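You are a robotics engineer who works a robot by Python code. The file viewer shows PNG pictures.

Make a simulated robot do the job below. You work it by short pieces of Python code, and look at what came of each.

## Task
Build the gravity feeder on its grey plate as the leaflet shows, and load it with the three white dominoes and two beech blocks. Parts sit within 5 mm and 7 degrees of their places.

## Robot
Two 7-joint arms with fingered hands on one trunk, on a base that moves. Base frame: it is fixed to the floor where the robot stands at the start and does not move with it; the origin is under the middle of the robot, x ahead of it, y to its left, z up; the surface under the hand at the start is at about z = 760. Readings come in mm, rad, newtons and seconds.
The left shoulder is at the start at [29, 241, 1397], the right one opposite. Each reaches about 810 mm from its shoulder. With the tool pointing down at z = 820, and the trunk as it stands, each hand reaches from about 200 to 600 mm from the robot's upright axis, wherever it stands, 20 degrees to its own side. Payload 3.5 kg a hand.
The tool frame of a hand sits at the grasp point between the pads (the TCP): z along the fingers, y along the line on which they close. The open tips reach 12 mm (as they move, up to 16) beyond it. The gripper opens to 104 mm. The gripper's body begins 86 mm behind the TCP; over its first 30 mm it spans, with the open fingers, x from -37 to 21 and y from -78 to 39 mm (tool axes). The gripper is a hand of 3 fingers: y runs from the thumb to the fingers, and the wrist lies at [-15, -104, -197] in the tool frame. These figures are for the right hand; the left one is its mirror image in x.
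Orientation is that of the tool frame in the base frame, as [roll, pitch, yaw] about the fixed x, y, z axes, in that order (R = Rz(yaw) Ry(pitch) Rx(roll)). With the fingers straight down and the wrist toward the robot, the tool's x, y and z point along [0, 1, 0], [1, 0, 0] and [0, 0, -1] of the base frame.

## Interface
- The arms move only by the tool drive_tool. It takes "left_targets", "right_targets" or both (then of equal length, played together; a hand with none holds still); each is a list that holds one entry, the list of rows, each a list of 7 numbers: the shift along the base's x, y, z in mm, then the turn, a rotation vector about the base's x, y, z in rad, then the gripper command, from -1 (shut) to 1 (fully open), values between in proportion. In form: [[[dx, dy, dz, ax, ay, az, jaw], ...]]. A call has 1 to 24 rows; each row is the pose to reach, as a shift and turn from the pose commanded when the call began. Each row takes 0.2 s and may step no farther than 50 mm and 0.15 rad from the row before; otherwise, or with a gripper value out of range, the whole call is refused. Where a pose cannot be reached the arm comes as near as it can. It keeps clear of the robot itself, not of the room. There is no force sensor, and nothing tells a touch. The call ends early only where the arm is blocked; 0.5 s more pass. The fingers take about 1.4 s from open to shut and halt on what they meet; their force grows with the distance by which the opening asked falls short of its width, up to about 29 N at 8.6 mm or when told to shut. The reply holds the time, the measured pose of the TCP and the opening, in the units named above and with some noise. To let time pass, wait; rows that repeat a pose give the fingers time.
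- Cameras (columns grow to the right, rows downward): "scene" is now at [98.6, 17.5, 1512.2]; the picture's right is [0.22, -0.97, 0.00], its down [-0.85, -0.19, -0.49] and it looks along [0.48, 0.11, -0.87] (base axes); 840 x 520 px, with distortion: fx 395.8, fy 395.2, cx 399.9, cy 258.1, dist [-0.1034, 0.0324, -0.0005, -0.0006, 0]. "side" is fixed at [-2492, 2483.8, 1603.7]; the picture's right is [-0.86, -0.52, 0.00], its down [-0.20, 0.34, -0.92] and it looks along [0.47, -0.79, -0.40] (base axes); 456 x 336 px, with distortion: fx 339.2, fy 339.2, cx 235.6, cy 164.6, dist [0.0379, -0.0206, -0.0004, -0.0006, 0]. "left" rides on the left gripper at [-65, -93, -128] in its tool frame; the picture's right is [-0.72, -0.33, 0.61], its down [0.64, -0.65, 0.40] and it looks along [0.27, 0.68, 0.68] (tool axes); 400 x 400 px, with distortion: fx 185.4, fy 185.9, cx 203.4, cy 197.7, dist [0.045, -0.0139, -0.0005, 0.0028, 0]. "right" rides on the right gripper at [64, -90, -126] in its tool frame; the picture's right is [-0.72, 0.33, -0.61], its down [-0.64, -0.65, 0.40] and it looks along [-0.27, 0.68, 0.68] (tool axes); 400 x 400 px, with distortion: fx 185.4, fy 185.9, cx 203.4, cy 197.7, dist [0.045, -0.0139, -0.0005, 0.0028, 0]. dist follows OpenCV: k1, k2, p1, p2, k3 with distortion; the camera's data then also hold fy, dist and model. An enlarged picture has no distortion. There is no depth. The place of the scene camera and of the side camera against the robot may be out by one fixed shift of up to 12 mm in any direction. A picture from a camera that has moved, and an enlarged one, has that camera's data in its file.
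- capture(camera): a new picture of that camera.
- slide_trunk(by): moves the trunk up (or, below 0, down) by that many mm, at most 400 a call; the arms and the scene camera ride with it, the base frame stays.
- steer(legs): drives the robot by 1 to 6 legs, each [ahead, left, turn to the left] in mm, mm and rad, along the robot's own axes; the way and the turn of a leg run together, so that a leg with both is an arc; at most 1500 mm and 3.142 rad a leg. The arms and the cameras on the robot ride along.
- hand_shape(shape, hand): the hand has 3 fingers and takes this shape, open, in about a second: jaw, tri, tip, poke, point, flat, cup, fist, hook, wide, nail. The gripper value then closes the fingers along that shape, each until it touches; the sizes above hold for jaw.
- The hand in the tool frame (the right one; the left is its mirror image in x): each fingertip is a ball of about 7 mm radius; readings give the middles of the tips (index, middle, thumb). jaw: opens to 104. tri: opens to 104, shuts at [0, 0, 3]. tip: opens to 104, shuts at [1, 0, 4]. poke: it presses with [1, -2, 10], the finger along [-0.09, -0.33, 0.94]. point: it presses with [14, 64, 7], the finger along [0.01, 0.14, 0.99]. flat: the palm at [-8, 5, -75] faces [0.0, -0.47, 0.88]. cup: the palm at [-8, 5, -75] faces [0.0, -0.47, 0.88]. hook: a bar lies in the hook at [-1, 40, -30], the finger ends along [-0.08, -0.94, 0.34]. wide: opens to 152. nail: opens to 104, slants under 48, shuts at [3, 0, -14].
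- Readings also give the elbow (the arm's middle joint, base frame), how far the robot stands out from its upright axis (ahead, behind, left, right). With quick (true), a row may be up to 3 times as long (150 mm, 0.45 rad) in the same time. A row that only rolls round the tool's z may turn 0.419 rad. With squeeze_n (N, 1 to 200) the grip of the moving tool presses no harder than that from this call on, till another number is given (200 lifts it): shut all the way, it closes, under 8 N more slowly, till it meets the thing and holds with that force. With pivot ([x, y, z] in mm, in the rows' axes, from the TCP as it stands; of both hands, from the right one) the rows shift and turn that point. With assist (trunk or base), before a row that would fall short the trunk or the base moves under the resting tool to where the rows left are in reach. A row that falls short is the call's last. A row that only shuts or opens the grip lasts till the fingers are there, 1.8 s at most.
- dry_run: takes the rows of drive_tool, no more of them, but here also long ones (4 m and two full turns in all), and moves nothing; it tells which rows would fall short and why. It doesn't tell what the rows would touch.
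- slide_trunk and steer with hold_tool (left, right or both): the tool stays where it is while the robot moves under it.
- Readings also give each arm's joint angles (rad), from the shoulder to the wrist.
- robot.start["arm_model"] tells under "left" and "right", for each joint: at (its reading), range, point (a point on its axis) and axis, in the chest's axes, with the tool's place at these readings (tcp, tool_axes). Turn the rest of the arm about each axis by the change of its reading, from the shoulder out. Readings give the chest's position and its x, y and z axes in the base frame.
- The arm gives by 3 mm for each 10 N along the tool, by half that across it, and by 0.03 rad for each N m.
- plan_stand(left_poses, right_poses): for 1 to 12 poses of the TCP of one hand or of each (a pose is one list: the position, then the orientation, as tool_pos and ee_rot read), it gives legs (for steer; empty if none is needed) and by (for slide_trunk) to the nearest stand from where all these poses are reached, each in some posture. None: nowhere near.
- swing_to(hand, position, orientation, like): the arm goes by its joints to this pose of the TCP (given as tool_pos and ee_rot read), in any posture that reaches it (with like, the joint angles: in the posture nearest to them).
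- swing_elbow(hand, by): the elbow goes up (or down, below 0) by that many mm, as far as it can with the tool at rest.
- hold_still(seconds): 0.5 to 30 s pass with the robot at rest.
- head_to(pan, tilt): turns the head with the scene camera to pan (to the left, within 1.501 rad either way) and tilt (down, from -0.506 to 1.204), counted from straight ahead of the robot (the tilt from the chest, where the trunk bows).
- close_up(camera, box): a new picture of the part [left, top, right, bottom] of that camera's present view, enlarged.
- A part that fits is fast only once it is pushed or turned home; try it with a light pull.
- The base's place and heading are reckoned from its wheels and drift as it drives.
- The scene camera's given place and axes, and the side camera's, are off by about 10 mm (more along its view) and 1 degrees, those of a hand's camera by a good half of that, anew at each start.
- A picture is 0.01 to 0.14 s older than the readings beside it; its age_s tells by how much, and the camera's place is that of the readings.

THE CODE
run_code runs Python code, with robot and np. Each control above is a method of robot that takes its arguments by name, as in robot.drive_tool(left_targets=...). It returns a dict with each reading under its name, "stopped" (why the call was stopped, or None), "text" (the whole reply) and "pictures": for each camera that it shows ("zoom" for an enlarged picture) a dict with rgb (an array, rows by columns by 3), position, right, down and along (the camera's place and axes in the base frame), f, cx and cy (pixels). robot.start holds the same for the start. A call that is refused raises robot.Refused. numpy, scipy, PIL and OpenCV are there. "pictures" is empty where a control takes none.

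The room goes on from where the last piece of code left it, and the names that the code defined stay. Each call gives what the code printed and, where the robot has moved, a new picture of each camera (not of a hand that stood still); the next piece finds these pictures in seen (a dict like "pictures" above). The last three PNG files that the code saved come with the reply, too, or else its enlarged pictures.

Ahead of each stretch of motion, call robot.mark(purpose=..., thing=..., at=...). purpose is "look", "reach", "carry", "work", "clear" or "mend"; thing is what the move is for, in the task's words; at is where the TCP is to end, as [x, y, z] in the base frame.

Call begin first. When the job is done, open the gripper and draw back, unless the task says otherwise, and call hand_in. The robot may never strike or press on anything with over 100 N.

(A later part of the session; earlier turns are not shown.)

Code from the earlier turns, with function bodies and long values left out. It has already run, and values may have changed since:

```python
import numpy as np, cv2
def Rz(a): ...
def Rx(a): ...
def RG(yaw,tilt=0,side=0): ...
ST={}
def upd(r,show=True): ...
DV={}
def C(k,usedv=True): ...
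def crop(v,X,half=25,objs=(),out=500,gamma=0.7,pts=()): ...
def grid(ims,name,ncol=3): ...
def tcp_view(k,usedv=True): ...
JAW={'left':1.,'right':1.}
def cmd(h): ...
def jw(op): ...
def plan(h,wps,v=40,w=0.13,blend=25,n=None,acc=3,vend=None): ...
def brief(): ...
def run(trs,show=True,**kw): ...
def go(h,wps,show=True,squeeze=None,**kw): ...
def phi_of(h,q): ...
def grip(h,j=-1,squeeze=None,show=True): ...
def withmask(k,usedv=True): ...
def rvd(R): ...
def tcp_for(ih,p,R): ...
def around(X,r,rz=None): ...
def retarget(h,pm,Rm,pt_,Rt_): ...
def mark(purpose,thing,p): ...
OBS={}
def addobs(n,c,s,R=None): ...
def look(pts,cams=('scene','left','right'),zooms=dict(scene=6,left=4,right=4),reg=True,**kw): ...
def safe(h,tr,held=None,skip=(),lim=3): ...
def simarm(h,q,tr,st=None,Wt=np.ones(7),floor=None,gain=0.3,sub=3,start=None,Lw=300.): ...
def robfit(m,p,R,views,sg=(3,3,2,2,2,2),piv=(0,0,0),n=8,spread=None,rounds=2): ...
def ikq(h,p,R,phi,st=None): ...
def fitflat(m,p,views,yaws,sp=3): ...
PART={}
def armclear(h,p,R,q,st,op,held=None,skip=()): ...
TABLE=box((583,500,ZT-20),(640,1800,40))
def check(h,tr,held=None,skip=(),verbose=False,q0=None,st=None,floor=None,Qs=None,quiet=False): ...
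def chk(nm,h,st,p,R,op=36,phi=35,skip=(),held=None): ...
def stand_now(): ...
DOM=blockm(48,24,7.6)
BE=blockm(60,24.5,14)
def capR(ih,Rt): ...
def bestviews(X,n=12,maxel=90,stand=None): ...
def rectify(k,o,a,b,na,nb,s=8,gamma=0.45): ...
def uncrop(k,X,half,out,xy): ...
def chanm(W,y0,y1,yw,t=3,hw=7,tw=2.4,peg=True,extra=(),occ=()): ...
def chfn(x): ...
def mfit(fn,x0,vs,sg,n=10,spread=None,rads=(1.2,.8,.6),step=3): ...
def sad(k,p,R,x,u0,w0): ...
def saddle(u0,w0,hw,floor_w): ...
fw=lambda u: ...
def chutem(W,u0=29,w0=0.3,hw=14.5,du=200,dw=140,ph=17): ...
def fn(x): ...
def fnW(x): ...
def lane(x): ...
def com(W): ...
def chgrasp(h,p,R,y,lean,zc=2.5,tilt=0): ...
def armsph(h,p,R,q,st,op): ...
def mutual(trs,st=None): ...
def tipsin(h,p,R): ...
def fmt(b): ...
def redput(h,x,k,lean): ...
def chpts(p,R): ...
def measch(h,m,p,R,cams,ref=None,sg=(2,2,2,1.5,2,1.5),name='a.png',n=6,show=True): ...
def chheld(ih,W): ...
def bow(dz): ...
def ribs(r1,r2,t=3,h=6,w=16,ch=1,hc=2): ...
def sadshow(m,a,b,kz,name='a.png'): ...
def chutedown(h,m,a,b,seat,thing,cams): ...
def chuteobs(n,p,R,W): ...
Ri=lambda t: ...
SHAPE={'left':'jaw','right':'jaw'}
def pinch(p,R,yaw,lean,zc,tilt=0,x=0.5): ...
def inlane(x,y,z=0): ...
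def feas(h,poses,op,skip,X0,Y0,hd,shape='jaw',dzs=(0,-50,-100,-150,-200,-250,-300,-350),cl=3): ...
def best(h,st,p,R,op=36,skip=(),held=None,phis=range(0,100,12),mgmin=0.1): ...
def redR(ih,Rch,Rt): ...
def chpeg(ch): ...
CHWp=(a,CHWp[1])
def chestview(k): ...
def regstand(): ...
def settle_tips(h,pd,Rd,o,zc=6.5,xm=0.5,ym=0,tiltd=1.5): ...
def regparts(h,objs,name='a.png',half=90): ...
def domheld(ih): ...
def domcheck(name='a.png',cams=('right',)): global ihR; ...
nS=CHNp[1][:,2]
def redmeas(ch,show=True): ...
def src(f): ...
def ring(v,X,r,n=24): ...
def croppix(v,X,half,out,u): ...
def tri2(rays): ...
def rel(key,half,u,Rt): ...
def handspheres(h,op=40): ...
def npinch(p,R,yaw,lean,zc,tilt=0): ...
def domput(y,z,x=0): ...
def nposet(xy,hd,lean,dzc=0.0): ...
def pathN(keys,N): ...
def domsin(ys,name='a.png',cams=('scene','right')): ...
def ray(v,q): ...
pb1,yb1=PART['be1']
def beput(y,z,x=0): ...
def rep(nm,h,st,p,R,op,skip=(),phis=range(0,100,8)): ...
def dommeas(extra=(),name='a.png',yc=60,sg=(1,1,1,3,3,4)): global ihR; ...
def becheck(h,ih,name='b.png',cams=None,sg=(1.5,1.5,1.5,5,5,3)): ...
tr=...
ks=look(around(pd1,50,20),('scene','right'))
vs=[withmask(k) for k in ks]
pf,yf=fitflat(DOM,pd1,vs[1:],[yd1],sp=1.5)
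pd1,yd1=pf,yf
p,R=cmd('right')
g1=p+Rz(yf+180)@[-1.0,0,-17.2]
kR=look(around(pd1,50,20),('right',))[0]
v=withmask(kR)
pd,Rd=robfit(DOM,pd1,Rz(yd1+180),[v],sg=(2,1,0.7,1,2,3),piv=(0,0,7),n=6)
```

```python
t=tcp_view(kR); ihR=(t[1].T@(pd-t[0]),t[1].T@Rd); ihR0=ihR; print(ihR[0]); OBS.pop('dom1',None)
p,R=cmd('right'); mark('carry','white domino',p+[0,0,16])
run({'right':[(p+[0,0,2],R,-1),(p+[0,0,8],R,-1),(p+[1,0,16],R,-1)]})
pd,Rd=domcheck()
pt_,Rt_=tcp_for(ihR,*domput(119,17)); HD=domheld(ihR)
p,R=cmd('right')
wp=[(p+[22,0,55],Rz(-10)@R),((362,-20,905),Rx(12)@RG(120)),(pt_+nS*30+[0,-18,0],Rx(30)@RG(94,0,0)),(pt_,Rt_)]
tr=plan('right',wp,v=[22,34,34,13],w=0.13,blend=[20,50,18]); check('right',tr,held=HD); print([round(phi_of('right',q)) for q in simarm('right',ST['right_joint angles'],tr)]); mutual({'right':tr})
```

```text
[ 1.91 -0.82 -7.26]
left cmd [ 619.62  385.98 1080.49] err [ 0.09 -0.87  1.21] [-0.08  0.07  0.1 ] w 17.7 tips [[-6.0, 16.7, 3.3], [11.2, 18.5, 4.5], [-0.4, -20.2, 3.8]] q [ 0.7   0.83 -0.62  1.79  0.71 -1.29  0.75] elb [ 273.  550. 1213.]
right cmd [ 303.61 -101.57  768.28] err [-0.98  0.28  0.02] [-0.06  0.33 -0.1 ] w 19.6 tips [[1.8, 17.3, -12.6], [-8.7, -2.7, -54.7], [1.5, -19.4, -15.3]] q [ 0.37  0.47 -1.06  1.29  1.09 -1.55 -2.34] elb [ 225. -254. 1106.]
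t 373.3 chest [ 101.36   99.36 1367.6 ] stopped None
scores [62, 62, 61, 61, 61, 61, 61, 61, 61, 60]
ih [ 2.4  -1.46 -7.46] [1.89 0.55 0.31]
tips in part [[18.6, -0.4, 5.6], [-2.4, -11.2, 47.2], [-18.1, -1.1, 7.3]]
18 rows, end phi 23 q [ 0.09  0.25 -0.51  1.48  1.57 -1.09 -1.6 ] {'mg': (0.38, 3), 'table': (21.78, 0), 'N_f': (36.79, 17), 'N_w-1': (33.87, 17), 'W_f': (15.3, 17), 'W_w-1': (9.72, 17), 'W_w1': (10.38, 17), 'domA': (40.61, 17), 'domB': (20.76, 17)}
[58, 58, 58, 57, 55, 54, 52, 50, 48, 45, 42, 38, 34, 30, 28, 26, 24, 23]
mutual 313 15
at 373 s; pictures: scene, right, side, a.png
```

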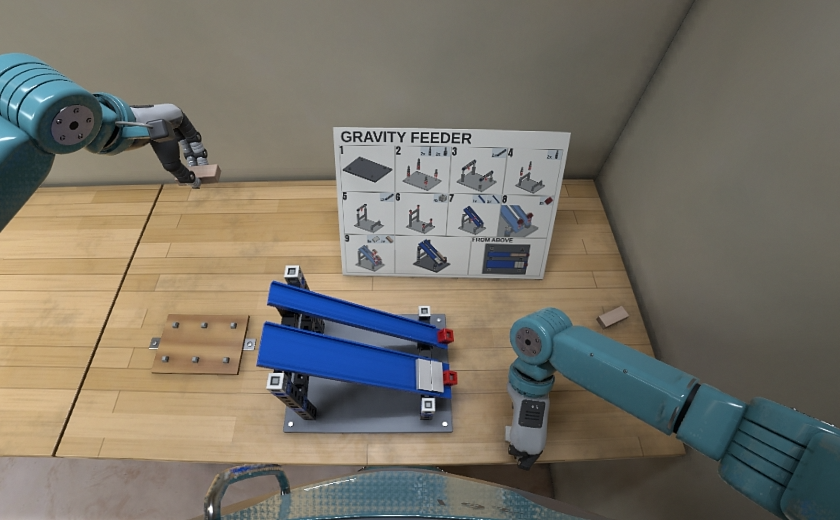

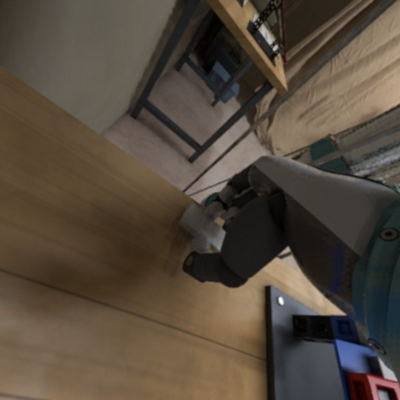

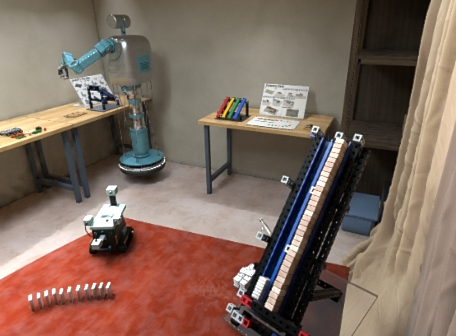

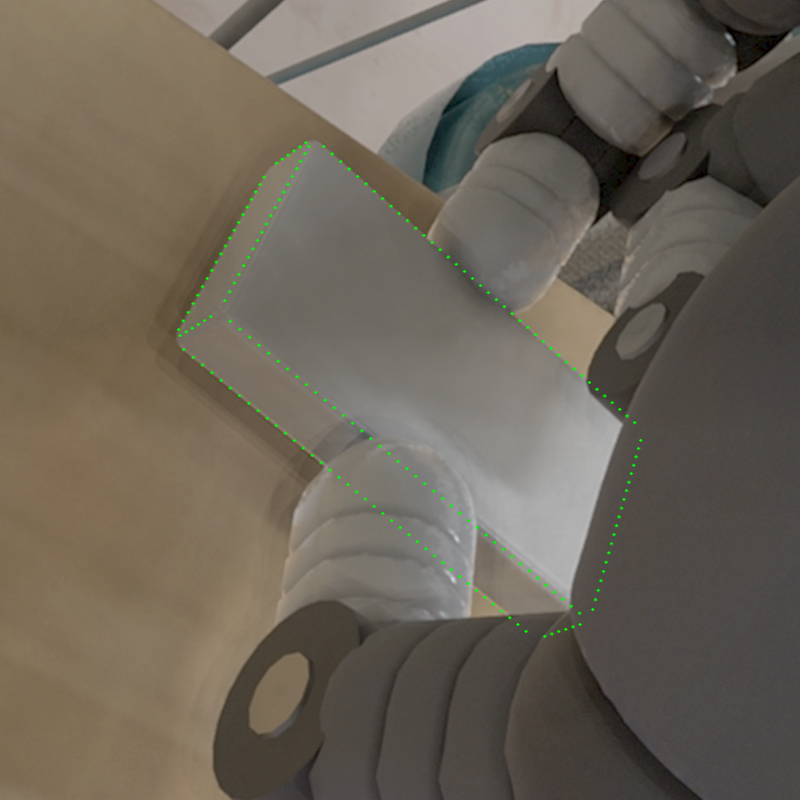

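```python
mark('carry','white domino',pt_)
safe('right',tr,held=HD); run({'right':tr}); print(phi_of('right',ST['right_joint angles']))
pd,Rd,a=dommeas(yc=100)
```

```text
18 rows, end phi 23 q [ 0.09  0.25 -0.51  1.48  1.57 -1.09 -1.6 ] {'mg': (0.38, 3), 'table': (21.78, 0), 'N_f': (36.79, 17), 'N_w-1': (33.87, 17), 'W_f': (15.3, 17), 'W_w-1': (9.72, 17), 'W_w1': (10.38, 17), 'domA': (40.61, 17), 'domB': (20.76, 17)}
left cmd [ 619.62  385.98 1080.49] err [ 0.08 -0.97  1.21] [-0.08  0.07  0.1 ] w 20.4 tips [[-6.0, 16.7, 3.3], [10.4, 16.6, 4.5], [-0.8, -19.0, 3.0]] q [ 0.7   0.83 -0.62  1.79  0.71 -1.29  0.75] elb [ 273.  550. 1213.]
right cmd [389.32 116.18 906.28] err [-0.09 -0.    0.12] [ 0.25 -0.05  0.08] w 19.3 tips [[2.9, 17.1, -12.8], [-8.8, -3.1, -56.3], [1.5, -19.4, -15.3]] q [ 0.09  0.24 -0.5   1.48  1.57 -1.09 -1.61] elb [ 161. -201. 1073.]
t 377.4 chest [ 101.35   99.27 1367.9 ] stopped None
22.700789735006325
pnp sw484 1800 [ 0.03  0.09  0.03 -0.01  0.01  0.  ] sd [0.23 0.18 0.13] med 0.15
pnp rw486 1022 [-0.93 -2.49  0.65  0.01  0.02 -0.07] sd [0.21 0.14 0.17] med 0.16
[True, True] tcp-cmd [-0.46  0.6  -0.54]
scores [145, 144, 144, 144, 144, 144, 143, 143, 141, 141]
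ih pred [ -0.46 119.15  16.21] fit [ -0.83 119.09  16.11] [0.5  0.7  1.23] chute [ 0.05 -0.66  0.45]
at 377 s; pictures: scene, right, side, a.png
```

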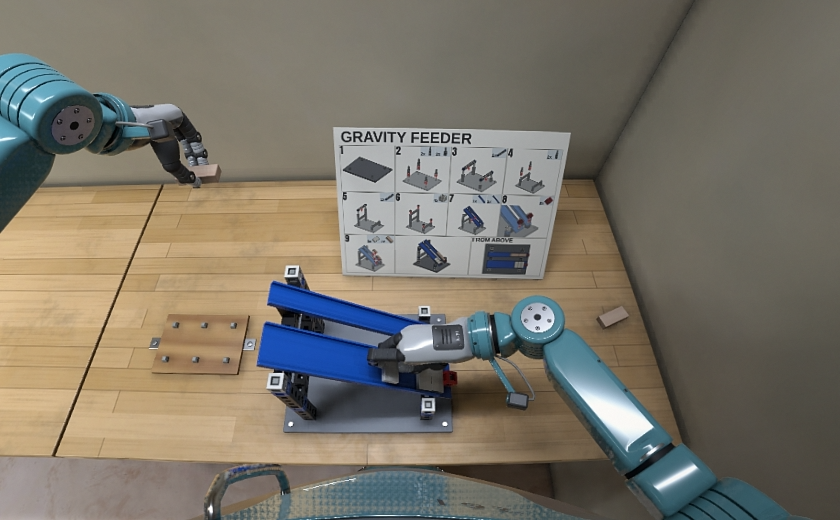

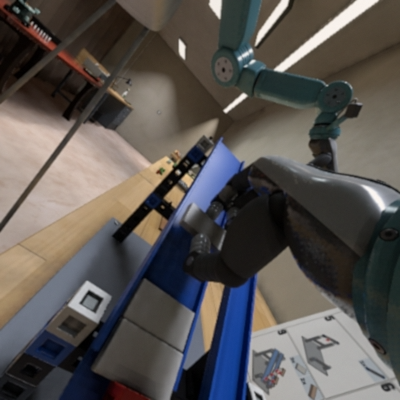

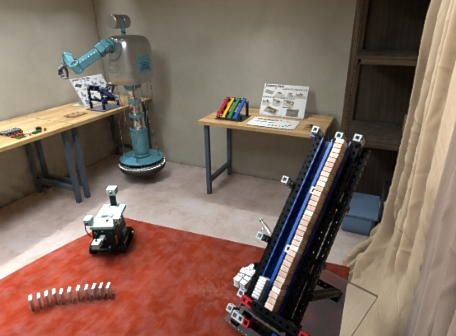

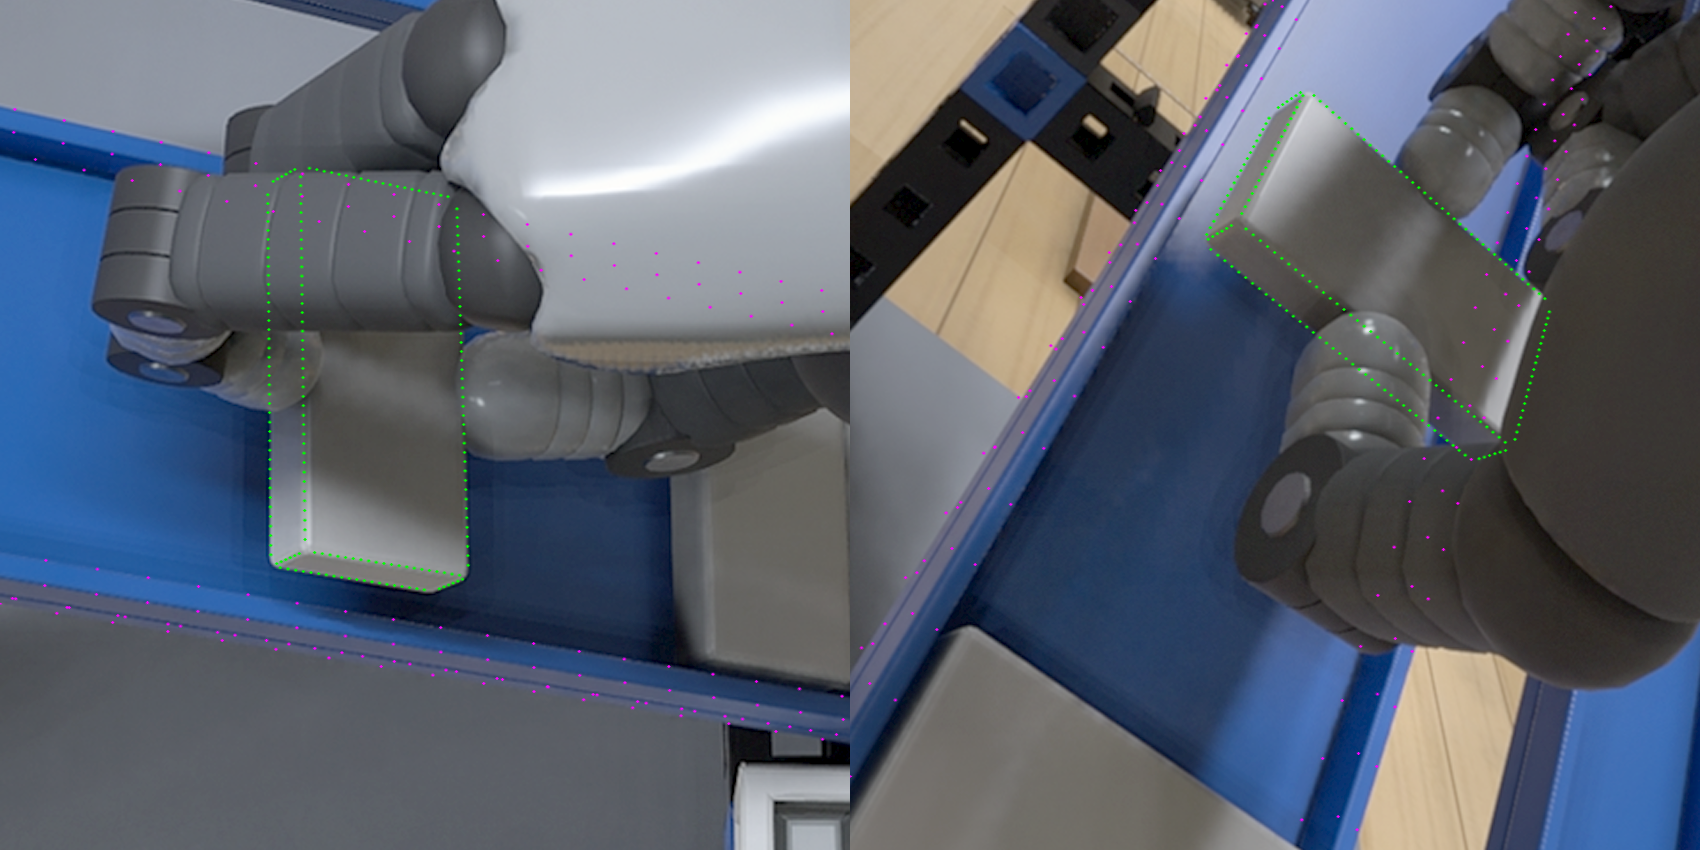

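```python
pc,Rc=retarget('right',pd,Rd,*domput(119,2.3))
mark('carry','white domino',pc)
tr=plan('right',[(pc+nS*10,Rc),(pc,Rc)],v=[4,4],w=0.04,blend=1.5,acc=2); safe('right',tr,skip=('W_f',),lim=2)
run({'right':tr},show=False)
pd,Rd,a=dommeas(yc=104,name='b.png')
e=CHWp[1].T@(pd-CHWp[0]); er=rvd(CHWp[1].T@Rd@Rz(-90))
if abs(e[0])<1.2 and e[2]<3.5 and np.abs(er).max()<3:
    p,R=cmd('right'); mark('clear','white domino',p+nS*34)
    grip('right',jw(31),show=False)
    go('right',[(p+nS*34,R,jw(32))],v=10,acc=2)
    DIN=domsin([22,46,70])
    addobs('domC',CHWp[0]+CHWp[1]@[0,70,3.8],(48,24,7.6),CHWp[1])
```

```text
5 rows, end phi 21 q [ 0.09  0.21 -0.51  1.45  1.55 -1.06 -1.62] {'mg': (0.62, 4), 'N_f': (44.13, 4), 'N_w-1': (38.96, 4), 'W_w-1': (18.35, 4), 'W_w1': (14.86, 4), 'domA': (44.78, 4), 'domB': (22.74, 4)}
pnp sw488 1800 [ 0.05  0.03  0.01 -0.01  0.    0.  ] sd [0.24 0.18 0.13] med 0.16
pnp rw490 1019 [-2.07 -2.08  0.41 -0.03  0.02 -0.06] sd [0.21 0.15 0.18] med 0.16
[True, True] tcp-cmd [-0.95  1.18 -0.45]
scores [147, 146, 146, 143, 141, 141, 140, 139, 139, 138]
ih pred [ -0.5  119.51   2.04] fit [ -0.35 119.56   2.5 ] [ 0.4  -1.91  0.23] chute [ 0.2  -0.66  0.44]
left cmd [ 619.62  385.98 1080.49] err [ 0.09 -0.87  1.21] [-0.08  0.07  0.1 ] w 18.6 tips [[-6.0, 16.7, 3.3], [10.4, 16.6, 4.5], [-0.9, -20.5, 3.4]] q [ 0.7   0.83 -0.62  1.79  0.71 -1.29  0.75] elb [ 273.  550. 1213.]
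right cmd [390.31 104.36 922.68] err [-0.6  -0.14 -0.78] [ 0.12 -0.24  0.12] w 31.3 tips [[1.9, 22.5, -12.8], [-9.5, -4.1, -47.5], [1.8, -23.7, -14.9]] q [ 0.06  0.28 -0.48  1.58  1.56 -1.09 -1.53] elb [ 152. -213. 1076.]
t 381.5 chest [ 101.35   99.27 1367.9 ] stopped None
pnp sw492 1800 [-0.14  0.11 -0.1  -0.02 -0.01  0.  ] sd [0.23 0.18 0.13] med 0.15
pnp rw494 1024 [-0.32 -0.28  0.7   0.03  0.    0.02] sd [0.22 0.15 0.19] med 0.16
scores [164, 164, 160, 159, 159, 148, 144, 138, 138, 133]
[ 0.95 21.53  1.58] [ 1.04 -1.03 -0.04]
scores [193, 190, 189, 189, 188, 185, 184, 177, 160, 148]
[ 0.12 46.02  1.14] [-0.8  -1.47 -0.21]
scores [202, 202, 202, 200, 198, 194, 186, 183, 179, 175]
[ 0.18 70.32  1.14] [-0.8  -1.99  0.54]
at 381 s; pictures: scene, right, side, b.png, a.png
```

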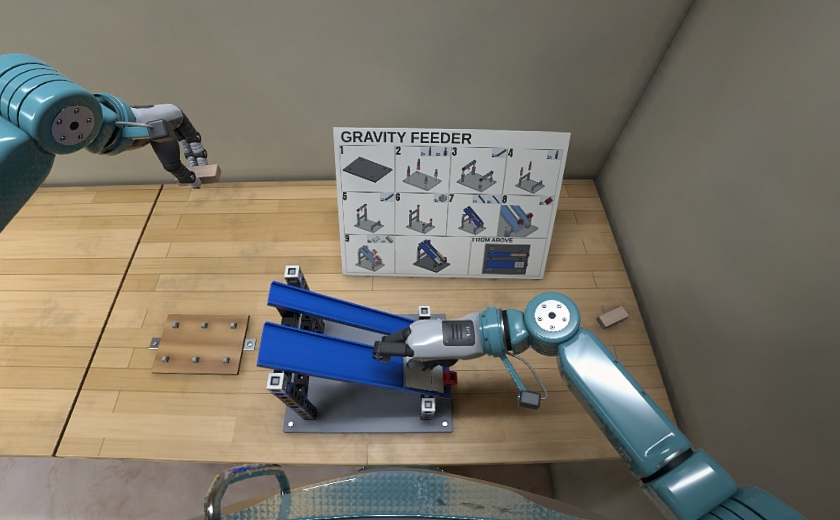

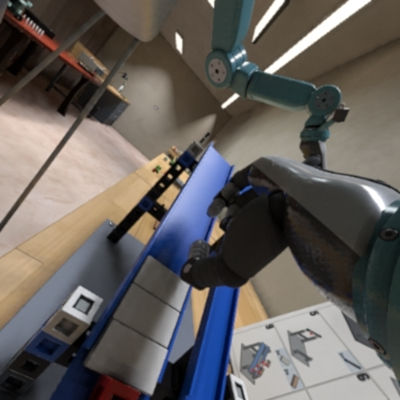

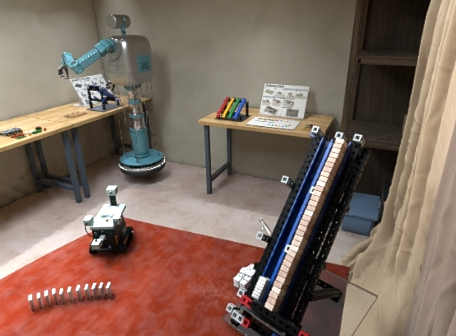

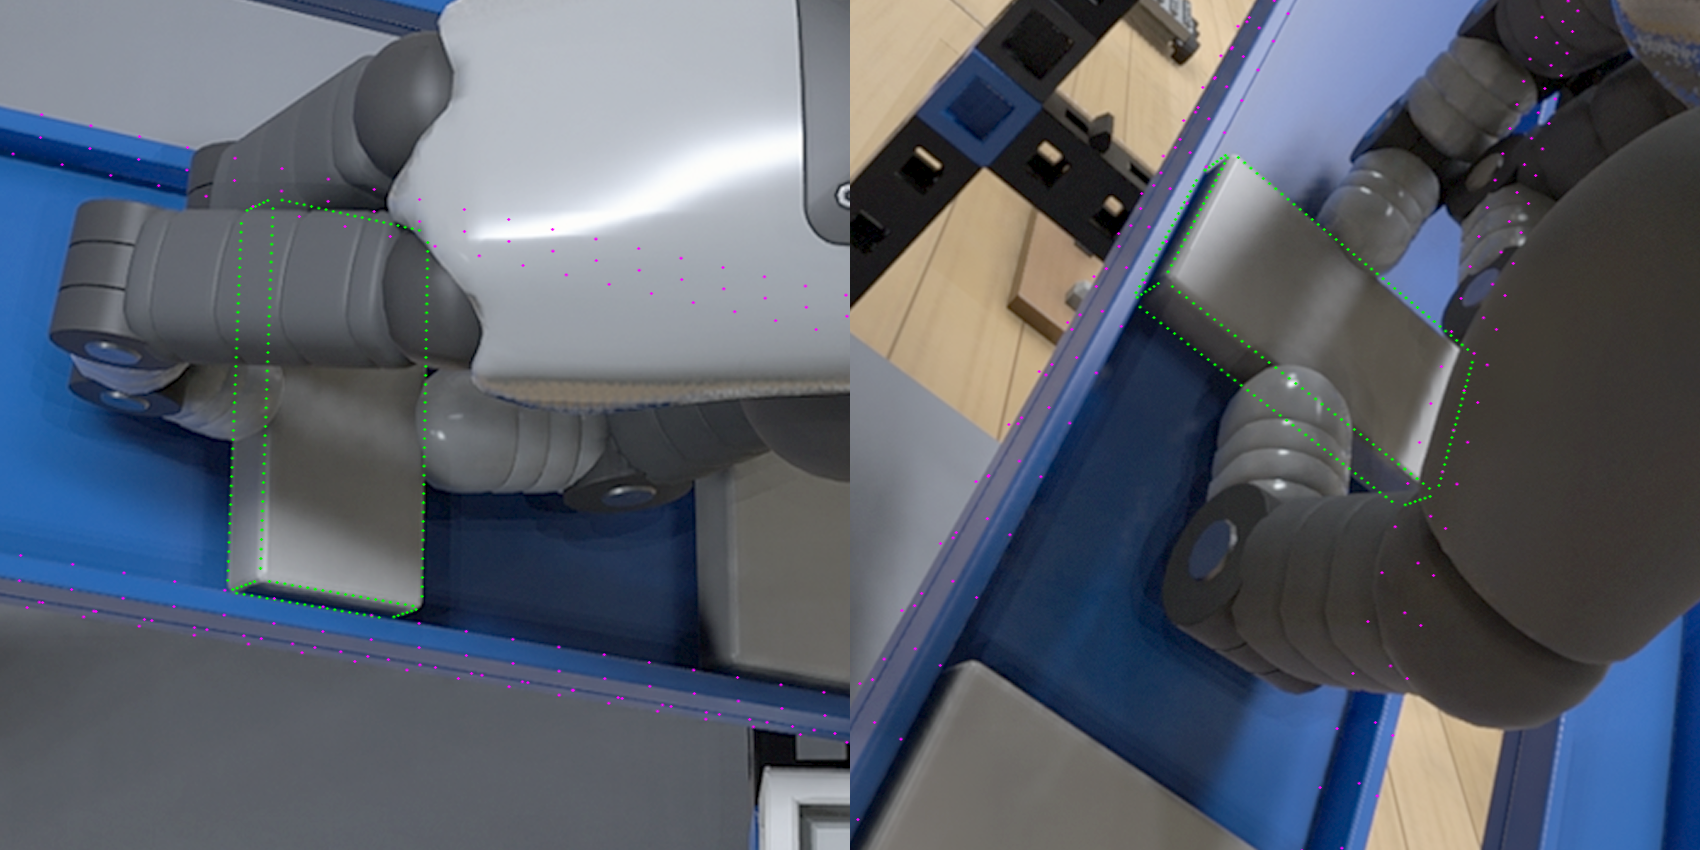

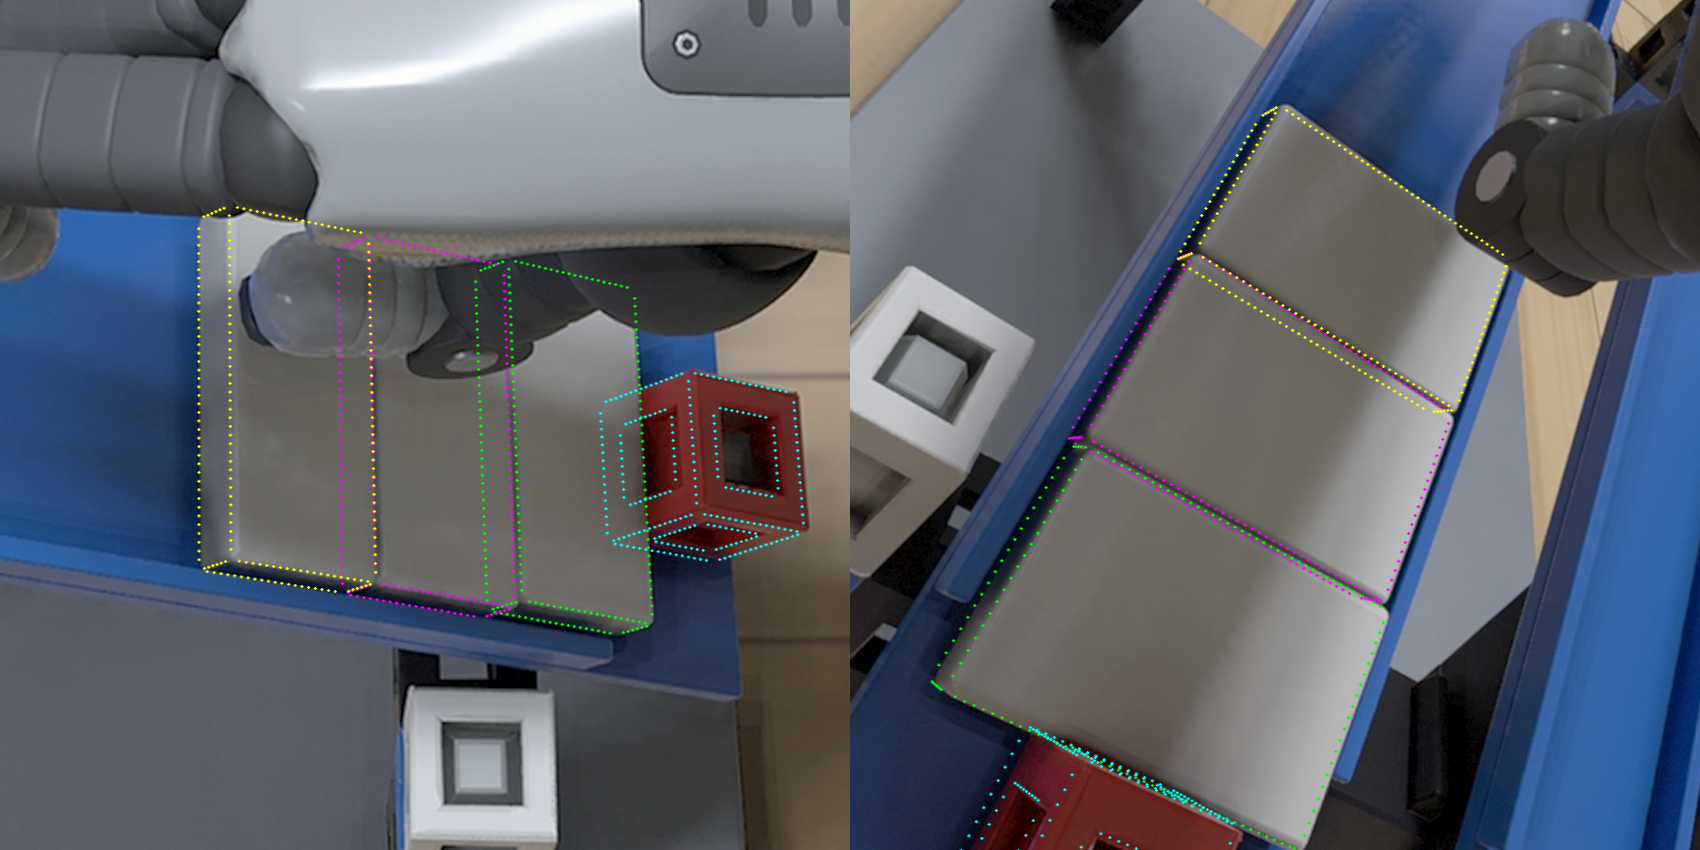

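```python
SHAPE['right']='jaw'; p,R=cmd('right'); q=np.array(ST['right_joint angles']); st0=stand_now()
print({k:round(float(v)) for k,v in armclear('right',p,R,q,st0,104).items() if v<40})
ks=look(around(pb1,45,15),('scene',)); v=C(ks[0]); pf,yf=fitflat(BE,pb1,[v],[yb1],sp=1.5); print(pf,yf); pb1,yb1=pf,yf; PART['be1']=(pf,yf)
grid([crop(v,pf,60,[(BE,pf,Rz(yf))],800,gamma=0.7)],'a.png',1)
for lean in(-12,-14,-16,-18):
    g,Rg=pinch(pb1,np.eye(3),yb1,lean,10.5,x=-1.5)
    for phi in (10,25): chk('be1 %d'%lean,'right',st0,g,Rg,38,phi,skip=('be1',))
gh,Rh=pinch(pb1,np.eye(3),yb1,-15,10.5+24,x=-1.5)
wp=[((425,-20,925),Rx(14)@RG(72,0,-5),jw(70)),((490,-230,860),RG(34,0,-14),jw(45)),(gh+[0,8,25],Rh,jw(40)),(gh,Rh,jw(40))]
JAW['right']=1.0
tr=plan('right',wp,v=[38,42,36,14],w=0.14,blend=[60,60,15]); check('right',tr,skip=('be1',)); print([round(phi_of('right',q)) for q in simarm('right',ST['right_joint angles'],tr)])
JAW['right']=jw(32); SHAPE['right']='nail'
```

```text
{'mg': 1, 'N_w-1': 38, 'W_f': 18, 'W_w-1': 23, 'W_w1': 16, 'redW': 35, 'domA': 25, 'domB': 11, 'domC': 11}
[ 517.62 -331.6   759.78] 21.403680921976417
be1 -12    [ 0.18  0.21  0.42  1.04  0.68 -0.76 -1.24] {'mg': np.float64(0.62), 'wall': 9, 'table': 1}
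be1 -12    [ 0.14  0.33  0.2   1.04  0.79 -0.66 -1.09] {'mg': np.float64(0.73), 'wall': 9, 'table': 1}
be1 -14    [ 0.16  0.2   0.41  1.07  0.66 -0.73 -1.24] {'mg': np.float64(0.6), 'wall': 15, 'table': 1}
be1 -14    [ 0.12  0.32  0.19  1.07  0.75 -0.64 -1.07] {'mg': np.float64(0.73), 'wall': 15, 'table': 1}
be1 -16    [ 0.14  0.19  0.4   1.09  0.63 -0.69 -1.23] {'mg': np.float64(0.59), 'wall': 22, 'table': 1}
be1 -16    [ 0.11  0.32  0.18  1.09  0.71 -0.61 -1.05] {'mg': np.float64(0.72), 'wall': 22, 'table': 1}
be1 -18    [ 0.13  0.18  0.39  1.11  0.6  -0.66 -1.22] {'mg': np.float64(0.58), 'wall': 28, 'table': 1}
be1 -18    [ 0.09  0.31  0.18  1.11  0.66 -0.58 -1.02] {'mg': np.float64(0.71), 'wall': 28, 'table': 1}
16 rows, end phi 44 q [ 0.06  0.51 -0.06  1.21  0.74 -0.58 -0.72] {'mg': (0.62, 5), 'wall': (18.45, 15), 'table': (25.08, 15), 'N_f': (40.83, 0), 'N_w-1': (36.46, 1), 'W_f': (23.77, 0), 'W_w-1': (29.46, 0), 'W_w1': (18.16, 0), 'W_p': (39.0, 0), 'redW': (33.32, 0), 'domA': (25.8, 0), 'domB': (19.88, 0), 'domC': (20.38, 0)}
[26, 30, 34, 37, 40, 43, 44, 45, 44, 42, 42, 43, 43, 43, 44, 44]
at 381 s; pictures: a.png
```

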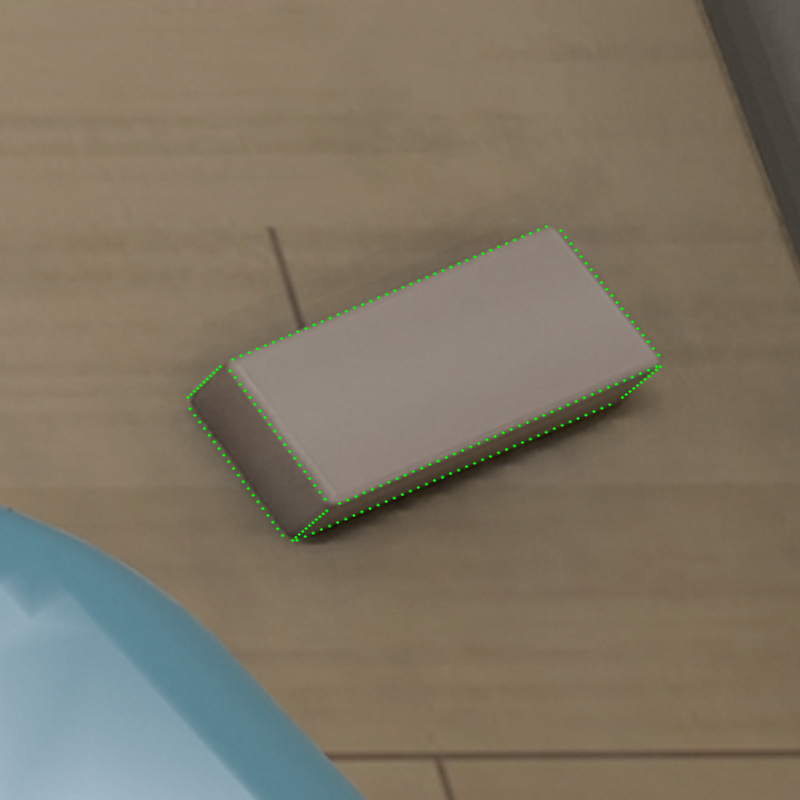

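```python
gh,Rh=pinch(pb1,np.eye(3),yb1,-15,10.5+38,x=-1.5); gh=gh+[0,4,0]
g,Rg=pinch(pb1,np.eye(3),yb1,-15,10.5,x=-1.5)
wp=[((425,-20,915),Rx(14)@RG(72,0,-5)),((490,-225,850),RG(34,0,-14),jw(45)),(gh,Rh,jw(60))]
tr=plan('right',wp,v=[38,42,36],w=0.14,blend=[60,60]); safe('right',tr,skip=('be1',),lim=15)
check('right',tr,skip=('be1',),Qs=np.array([ikq('right',p,R,58) for p,R,j in tr]))
mark('reach','beech block',g)
run({'right':tr}); print(phi_of('right',ST['right_joint angles']))
upd(robot.hand_shape(shape='jaw',hand='right'),False); SHAPE['right']='jaw'; JAW['right']=1.0; brief()
ks=look(around(pb1,50,20),('scene','right')); vs=[withmask(k) for k in ks]; print([k in DV for k in ks], tcp_view(ks[1])[0]-cmd('right')[0])
pf,yf=fitflat(BE,pb1,[C(ks[1])],[yb1],sp=1.5); print(pf,yf); o=tipsin('right',pf,Rz(yf))
grid([crop(v,pf+[0,0,10],60,[(BE,pf,Rz(yf))],850,gamma=0.55) for v in vs],'a.png',2)
```

```text
15 rows, end phi 43 q [ 0.03  0.5  -0.04  1.29  0.69 -0.63 -0.67] {'mg': (0.66, 5), 'wall': (22.45, 14), 'W_f': (40.98, 0), 'W_w-1': (43.47, 0), 'W_w1': (39.63, 0), 'domB': (40.02, 0), 'domC': (35.34, 0)}
15 rows, end phi 58 q [ 0.06  0.65 -0.27  1.29  0.7  -0.53 -0.44] {'mg': (0.66, 5), 'wall': (5.47, 6), 'W_f': (40.98, 0), 'W_w-1': (43.47, 0), 'W_w1': (39.63, 0), 'domB': (40.02, 0), 'domC': (35.34, 0)}
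left cmd [ 619.62  385.98 1080.49] err [ 0.2  -0.78  1.01] [-0.02  0.07  0.1 ] w 18.6 tips [[-6.0, 16.7, 3.3], [10.4, 16.6, 4.5], [0.0, -20.0, 3.4]] q [ 0.7   0.83 -0.62  1.79  0.71 -1.29  0.75] elb [ 273.  550. 1213.]
right cmd [ 516.76 -325.41  811.27] err [ 0.46 -0.12 -0.77] [ 0.28 -0.28 -0.16] w 59.8 tips [[-0.1, 37.2, -5.6], [-9.5, -4.1, -47.5], [0.2, -38.0, -5.5]] q [ 0.03  0.52 -0.05  1.29  0.7  -0.61 -0.66] elb [ 148. -287. 1103.]
t 384.8 chest [ 101.55   99.24 1367.4 ] stopped None
44.22095244359829
left cmd [ 619.62  385.98 1080.49] err [ 0.1  -0.77  1.01] [-0.08  0.07  0.1 ] w 18.6 tips [[-6.0, 16.7, 3.3], [10.4, 16.6, 4.5], [0.0, -20.0, 3.4]] q [ 0.7   0.83 -0.62  1.79  0.71 -1.29  0.75] elb [ 273.  550. 1213.]
right cmd [ 516.76 -325.41  811.27] err [ 0.21  0.32 -0.67] [ 0.18 -0.32 -0.16] w 99.5 tips [[4.8, 58.5, 3.2], [-12.0, 54.5, 3.4], [1.3, -58.2, 3.3]] q [ 0.03  0.51 -0.05  1.29  0.7  -0.61 -0.66] elb [ 145. -287. 1102.]
t 385.7 chest [ 101.45   99.25 1367.4 ] stopped None
pnp sw497 1800 [ 0.13  0.03 -0.04 -0.01  0.    0.  ] sd [0.23 0.18 0.13] med 0.15
pnp rw499 926 [-0.79 -0.51 -0.27 -0.02 -0.01 -0.05] sd [0.08 0.18 0.18] med 0.19
[True, True] [ 1.3  -0.45 -0.77]
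[ 518.23 -331.63  759.78] 21.590851086104276
tips in part [[60.5, 8.9, 46.7], [56.4, -7.3, 50.8], [-56.2, 6.2, 46.9]]
at 386 s; pictures: scene, right, side, a.png
```

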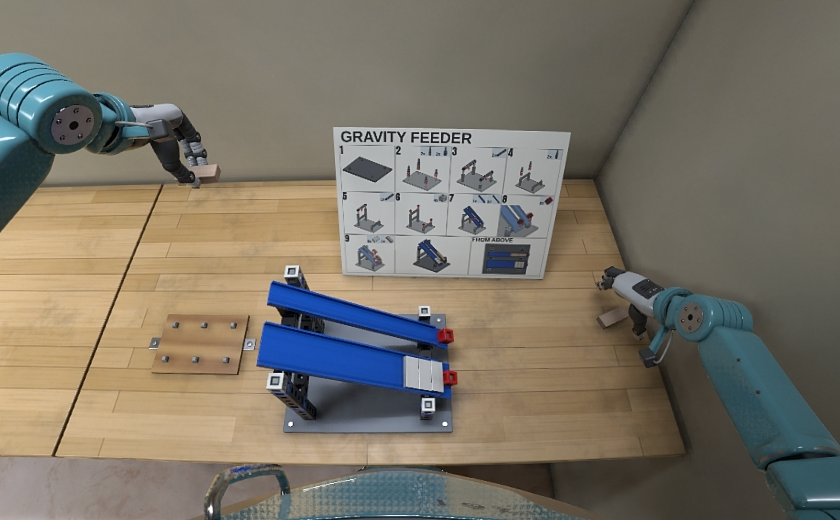

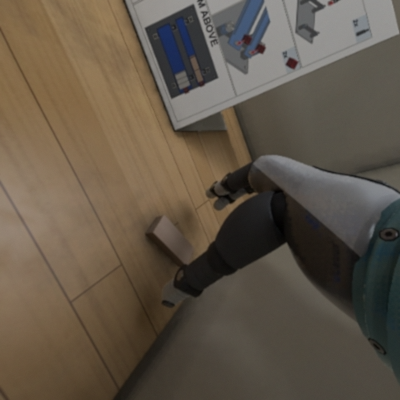

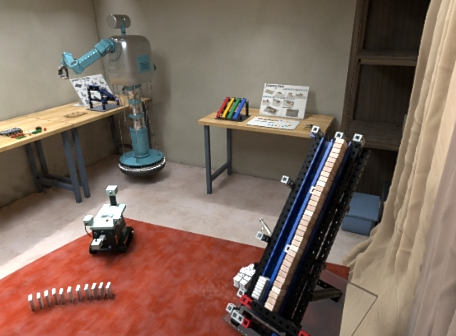

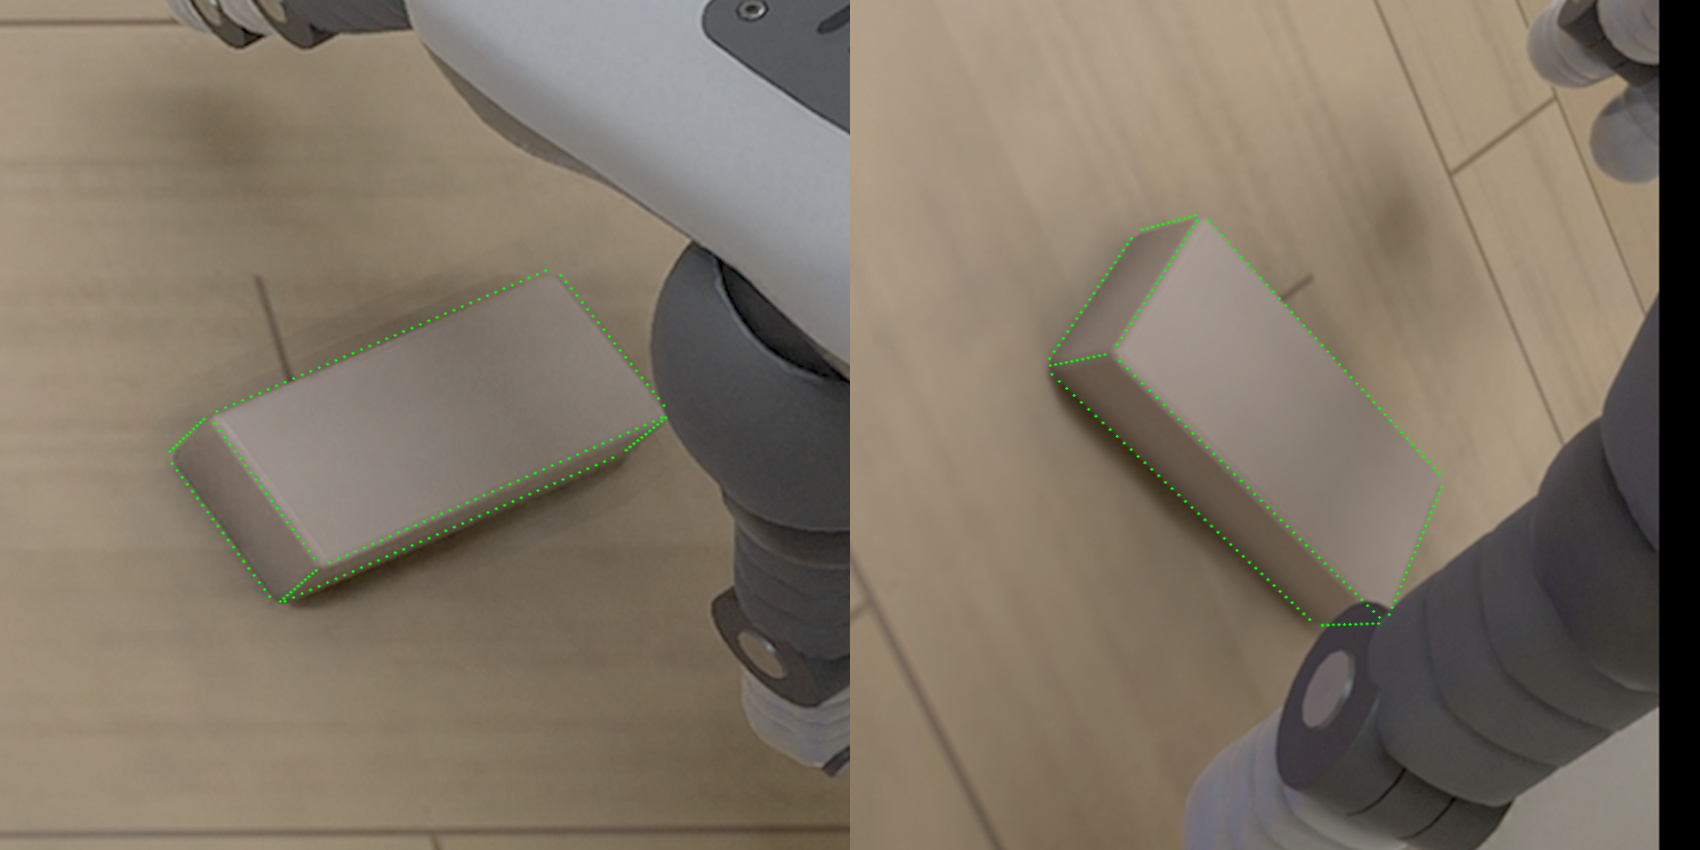

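```python
pb1,yb1=(pf+pb1)/2,yf; t=tcp_view(ks[1]); p,R=cmd('right')
g,Rg=pinch(pb1,np.eye(3),yb1,-15,10.3,x=-1.5); g=g+Rz(yb1)@[1.0,0,0]
Rc=Rg@t[1].T@R; gc=g-(t[0]-p)*0.8
tr=plan('right',[(gc+[0,0,20],Rc,jw(46)),(gc,Rc,jw(40))],v=[4,6],blend=3,acc=2); safe('right',tr,skip=('be1',),lim=12)
print([(round(p_[2]-gc[2]),round((j+1)*52)) for p_,R_,j in tr])
mark('reach','beech block',gc)
run({'right':tr})
kR=look(around(pb1,50,20),('right',))[0]; print(kR in DV,tcp_view(kR)[0]-cmd('right')[0]); o=tipsin('right',pb1,Rz(yb1))
grid([crop(C(kR),pb1+[0,0,10],50,[(BE,pb1,Rz(yb1))],850,gamma=0.55)],'a.png',1)
```

```text
9 rows, end phi 45 q [ 0.11  0.49 -0.12  1.08  0.8  -0.5  -0.8 ] {'mg': (0.89, 8), 'wall': (19.35, 8), 'table': (1.32, 8)}
[(36, 98), (32, 85), (28, 72), (24, 60), (20, 47), (15, 44), (9, 43), (3, 41), (0, 40)]
left cmd [ 619.62  385.98 1080.49] err [ 0.1  -0.77  1.11] [-0.08  0.07  0.1 ] w 18.4 tips [[-6.0, 16.7, 3.3], [10.9, 17.6, 3.9], [-0.5, -19.2, 2.4]] q [ 0.7   0.83 -0.62  1.79  0.71 -1.29  0.75] elb [ 273.  550. 1213.]
right cmd [ 516.95 -328.7   773.68] err [1.39 0.1  1.32] [ 0.   -0.04 -0.09] w 40.3 tips [[6.9, 26.2, 3.9], [-11.1, 27.0, 3.9], [0.4, -27.6, 3.0]] q [ 0.1   0.5  -0.12  1.08  0.81 -0.49 -0.8 ] elb [ 164. -280. 1102.]
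t 388.0 chest [ 101.36   99.36 1367.4 ] stopped None
pnp rw501 662 [-0.35 -1.3  -0.04  0.01 -0.01 -0.06] sd [0.09 0.19 0.17] med 0.2
True [ 1.44 -0.75 -0.18]
tips in part [[27.4, 7.5, 8.0], [28.3, -9.8, 12.7], [-26.4, 1.4, 10.9]]
at 388 s; pictures: scene, right, side, a.png
```

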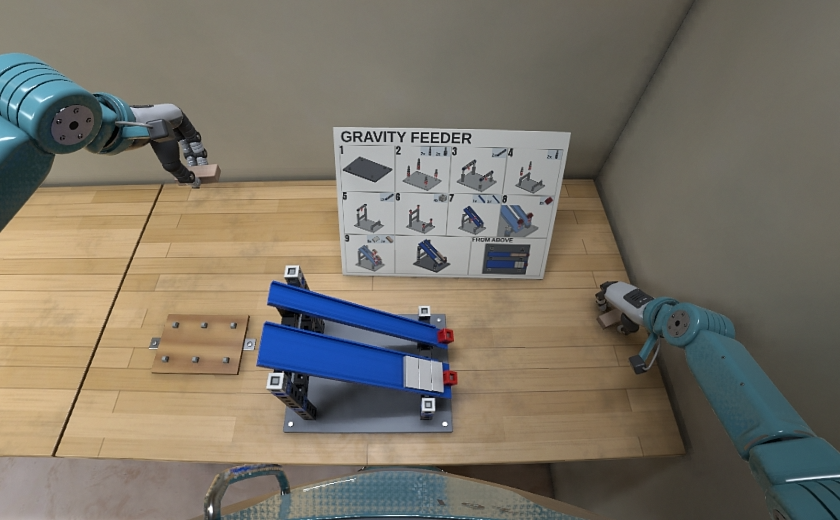

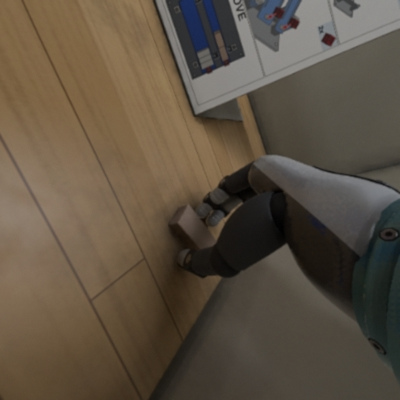

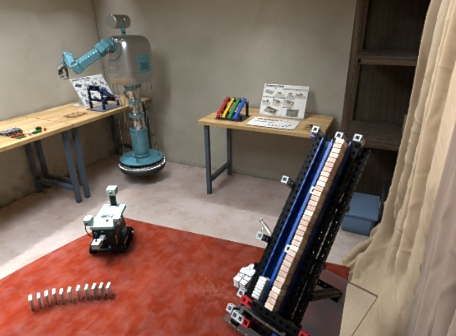

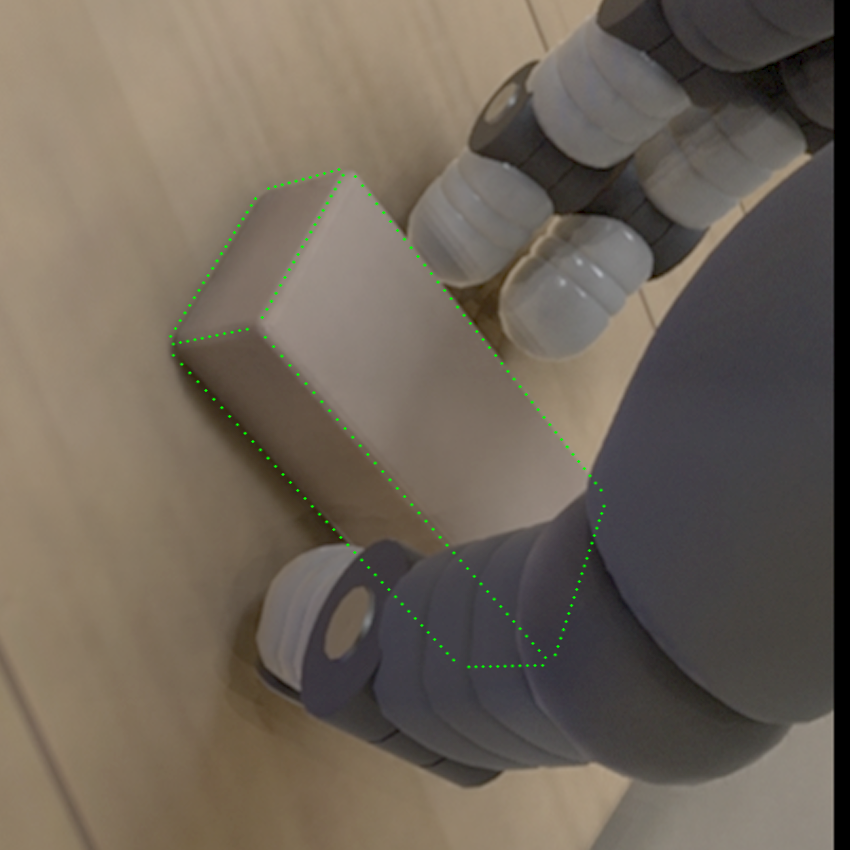

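```python
p,R=cmd('right'); run({'right':[(p+[0,0,0.3],R,-1)]},squeeze_n=5)
kR=look(around(pb1,50,20),('right',))[0]; v=withmask(kR)
pb,Rbb=robfit(BE,pb1,Rz(yb1),[v],sg=(2,1,.7,1,2,3),piv=(0,0,7),n=6); print(pb,rvd(Rbb)); o=tipsin('right',pb,Rbb)
t=tcp_view(kR); ihB=(t[1].T@(pb-t[0]),t[1].T@Rbb); OBS.pop('be1',None)
p,R=cmd('right'); mark('carry','beech block',p+[0,3,20])
go('right',[(p+[0,3,20],R)],v=8,acc=2)
ihB,pb,Rbb=becheck('right',ihB)
HBR=([ihB[0]+ihB[1]@[x,y,7] for x in(-5,5) for y in(-23,-8,8,23)],7.3)
pt_,Rt_=tcp_for(ihB,*beput(54,20)); p,R=cmd('right')
wp=[((505,-230,850),RG(14,0,-8)),((468,-40,900),Rx(12)@RG(3,0,0)),(pt_+nS*22,Rt_),(pt_,Rt_)]
tr=plan('right',wp,v=[36,40,30,11],w=0.13,blend=[50,50,15]); check('right',tr,held=HBR); print([round(phi_of('right',q)) for q in simarm('right',ST['right_joint angles'],tr)]); mutual({'right':tr})
```

```text
left cmd [ 619.62  385.98 1080.49] err [ 0.1  -0.77  1.01] [-0.08  0.07  0.1 ] w 18.4 tips [[-6.0, 16.7, 3.3], [10.9, 17.6, 3.9], [-0.5, -19.2, 2.4]] q [ 0.7   0.83 -0.62  1.79  0.71 -1.29  0.75] elb [ 273.  550. 1213.]
right cmd [ 516.95 -328.7   773.98] err [ 1.06 -0.06  1.02] [ 0.   -0.04 -0.09] w 21.5 tips [[5.8, 17.1, 4.4], [-11.2, 17.1, 3.9], [-0.6, -19.3, 3.2]] q [ 0.1   0.5  -0.12  1.08  0.81 -0.5  -0.8 ] elb [ 164. -280. 1102.]
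t 389.3 chest [ 101.35   99.27 1367.4 ] stopped None
pnp rw503 642 [-0.27 -1.32  0.13  0.02  0.   -0.04] sd [0.1  0.21 0.2 ] med 0.19
scores [87, 87, 86, 86, 86, 86, 85, 82, 82, 81]
[ 517.44 -332.76  759.44] [-0.63  0.14 20.73]
tips in part [[18.7, 7.4, 8.5], [19.0, -9.0, 13.2], [-17.6, 0.8, 11.3]]
left cmd [ 619.62  385.98 1080.49] err [ 0.1  -0.77  1.01] [-0.08  0.07  0.1 ] w 18.4 tips [[-6.0, 16.7, 3.3], [10.9, 17.6, 3.9], [-0.5, -19.2, 2.4]] q [ 0.7   0.83 -0.62  1.79  0.71 -1.29  0.75] elb [ 273.  550. 1213.]
right cmd [ 516.95 -325.7   793.98] err [-0.33 -0.56 -1.08] [-0.02  0.02 -0.05] w 20.6 tips [[5.8, 17.1, 4.4], [-11.2, 17.1, 3.9], [0.8, -19.3, 2.9]] q [ 0.06  0.51 -0.09  1.2   0.73 -0.56 -0.71] elb [ 155. -286. 1104.]
t 390.5 chest [ 101.45   99.25 1367.4 ] stopped None
pnp sw505 1800 [ 0.05  0.07 -0.08 -0.01 -0.    0.01] sd [0.23 0.18 0.13] med 0.15
pnp rw507 828 [-0.06  0.05  0.08  0.   -0.03  0.03] sd [0.08 0.18 0.16] med 0.19
scores [179, 178, 178, 178, 176, 175, 174, 169, 168, 164]
ih [ 1.33 -2.42 12.53] [ 0.2  -0.67 -1.88] [ 0.71 -2.04  1.69]
tips in part [[19.2, 7.1, 7.0], [20.0, -9.4, 11.2], [-17.0, 0.7, 9.4]]
15 rows, end phi -20 q [-0.2  -0.21 -0.15  1.84  0.12 -0.93  0.06] {'mg': (0.2, 14), 'chest': (-68.14, 14), 'wall': (31.46, 0), 'table': (26.52, 0), 'FR': (29.01, 14), 'lobeam': (29.0, 14), 'capFR': (27.19, 14), 'N_f': (19.13, 14), 'N_w-1': (14.09, 14), 'N_w1': (12.88, 14), 'N_p': (20.33, 14), 'W_f': (32.81, 14), 'W_w1': (27.76, 14), 'redN': (14.84, 14), 'domA': (36.28, 14), 'domB': (30.81, 14), 'domC': (30.88, 14)}
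[43, 39, 33, 27, 21, 15, 9, 2, -5, -10, -14, -17, -19, -20, -20]
mutual 324 13
at 391 s; pictures: scene, right, side, b.png
```

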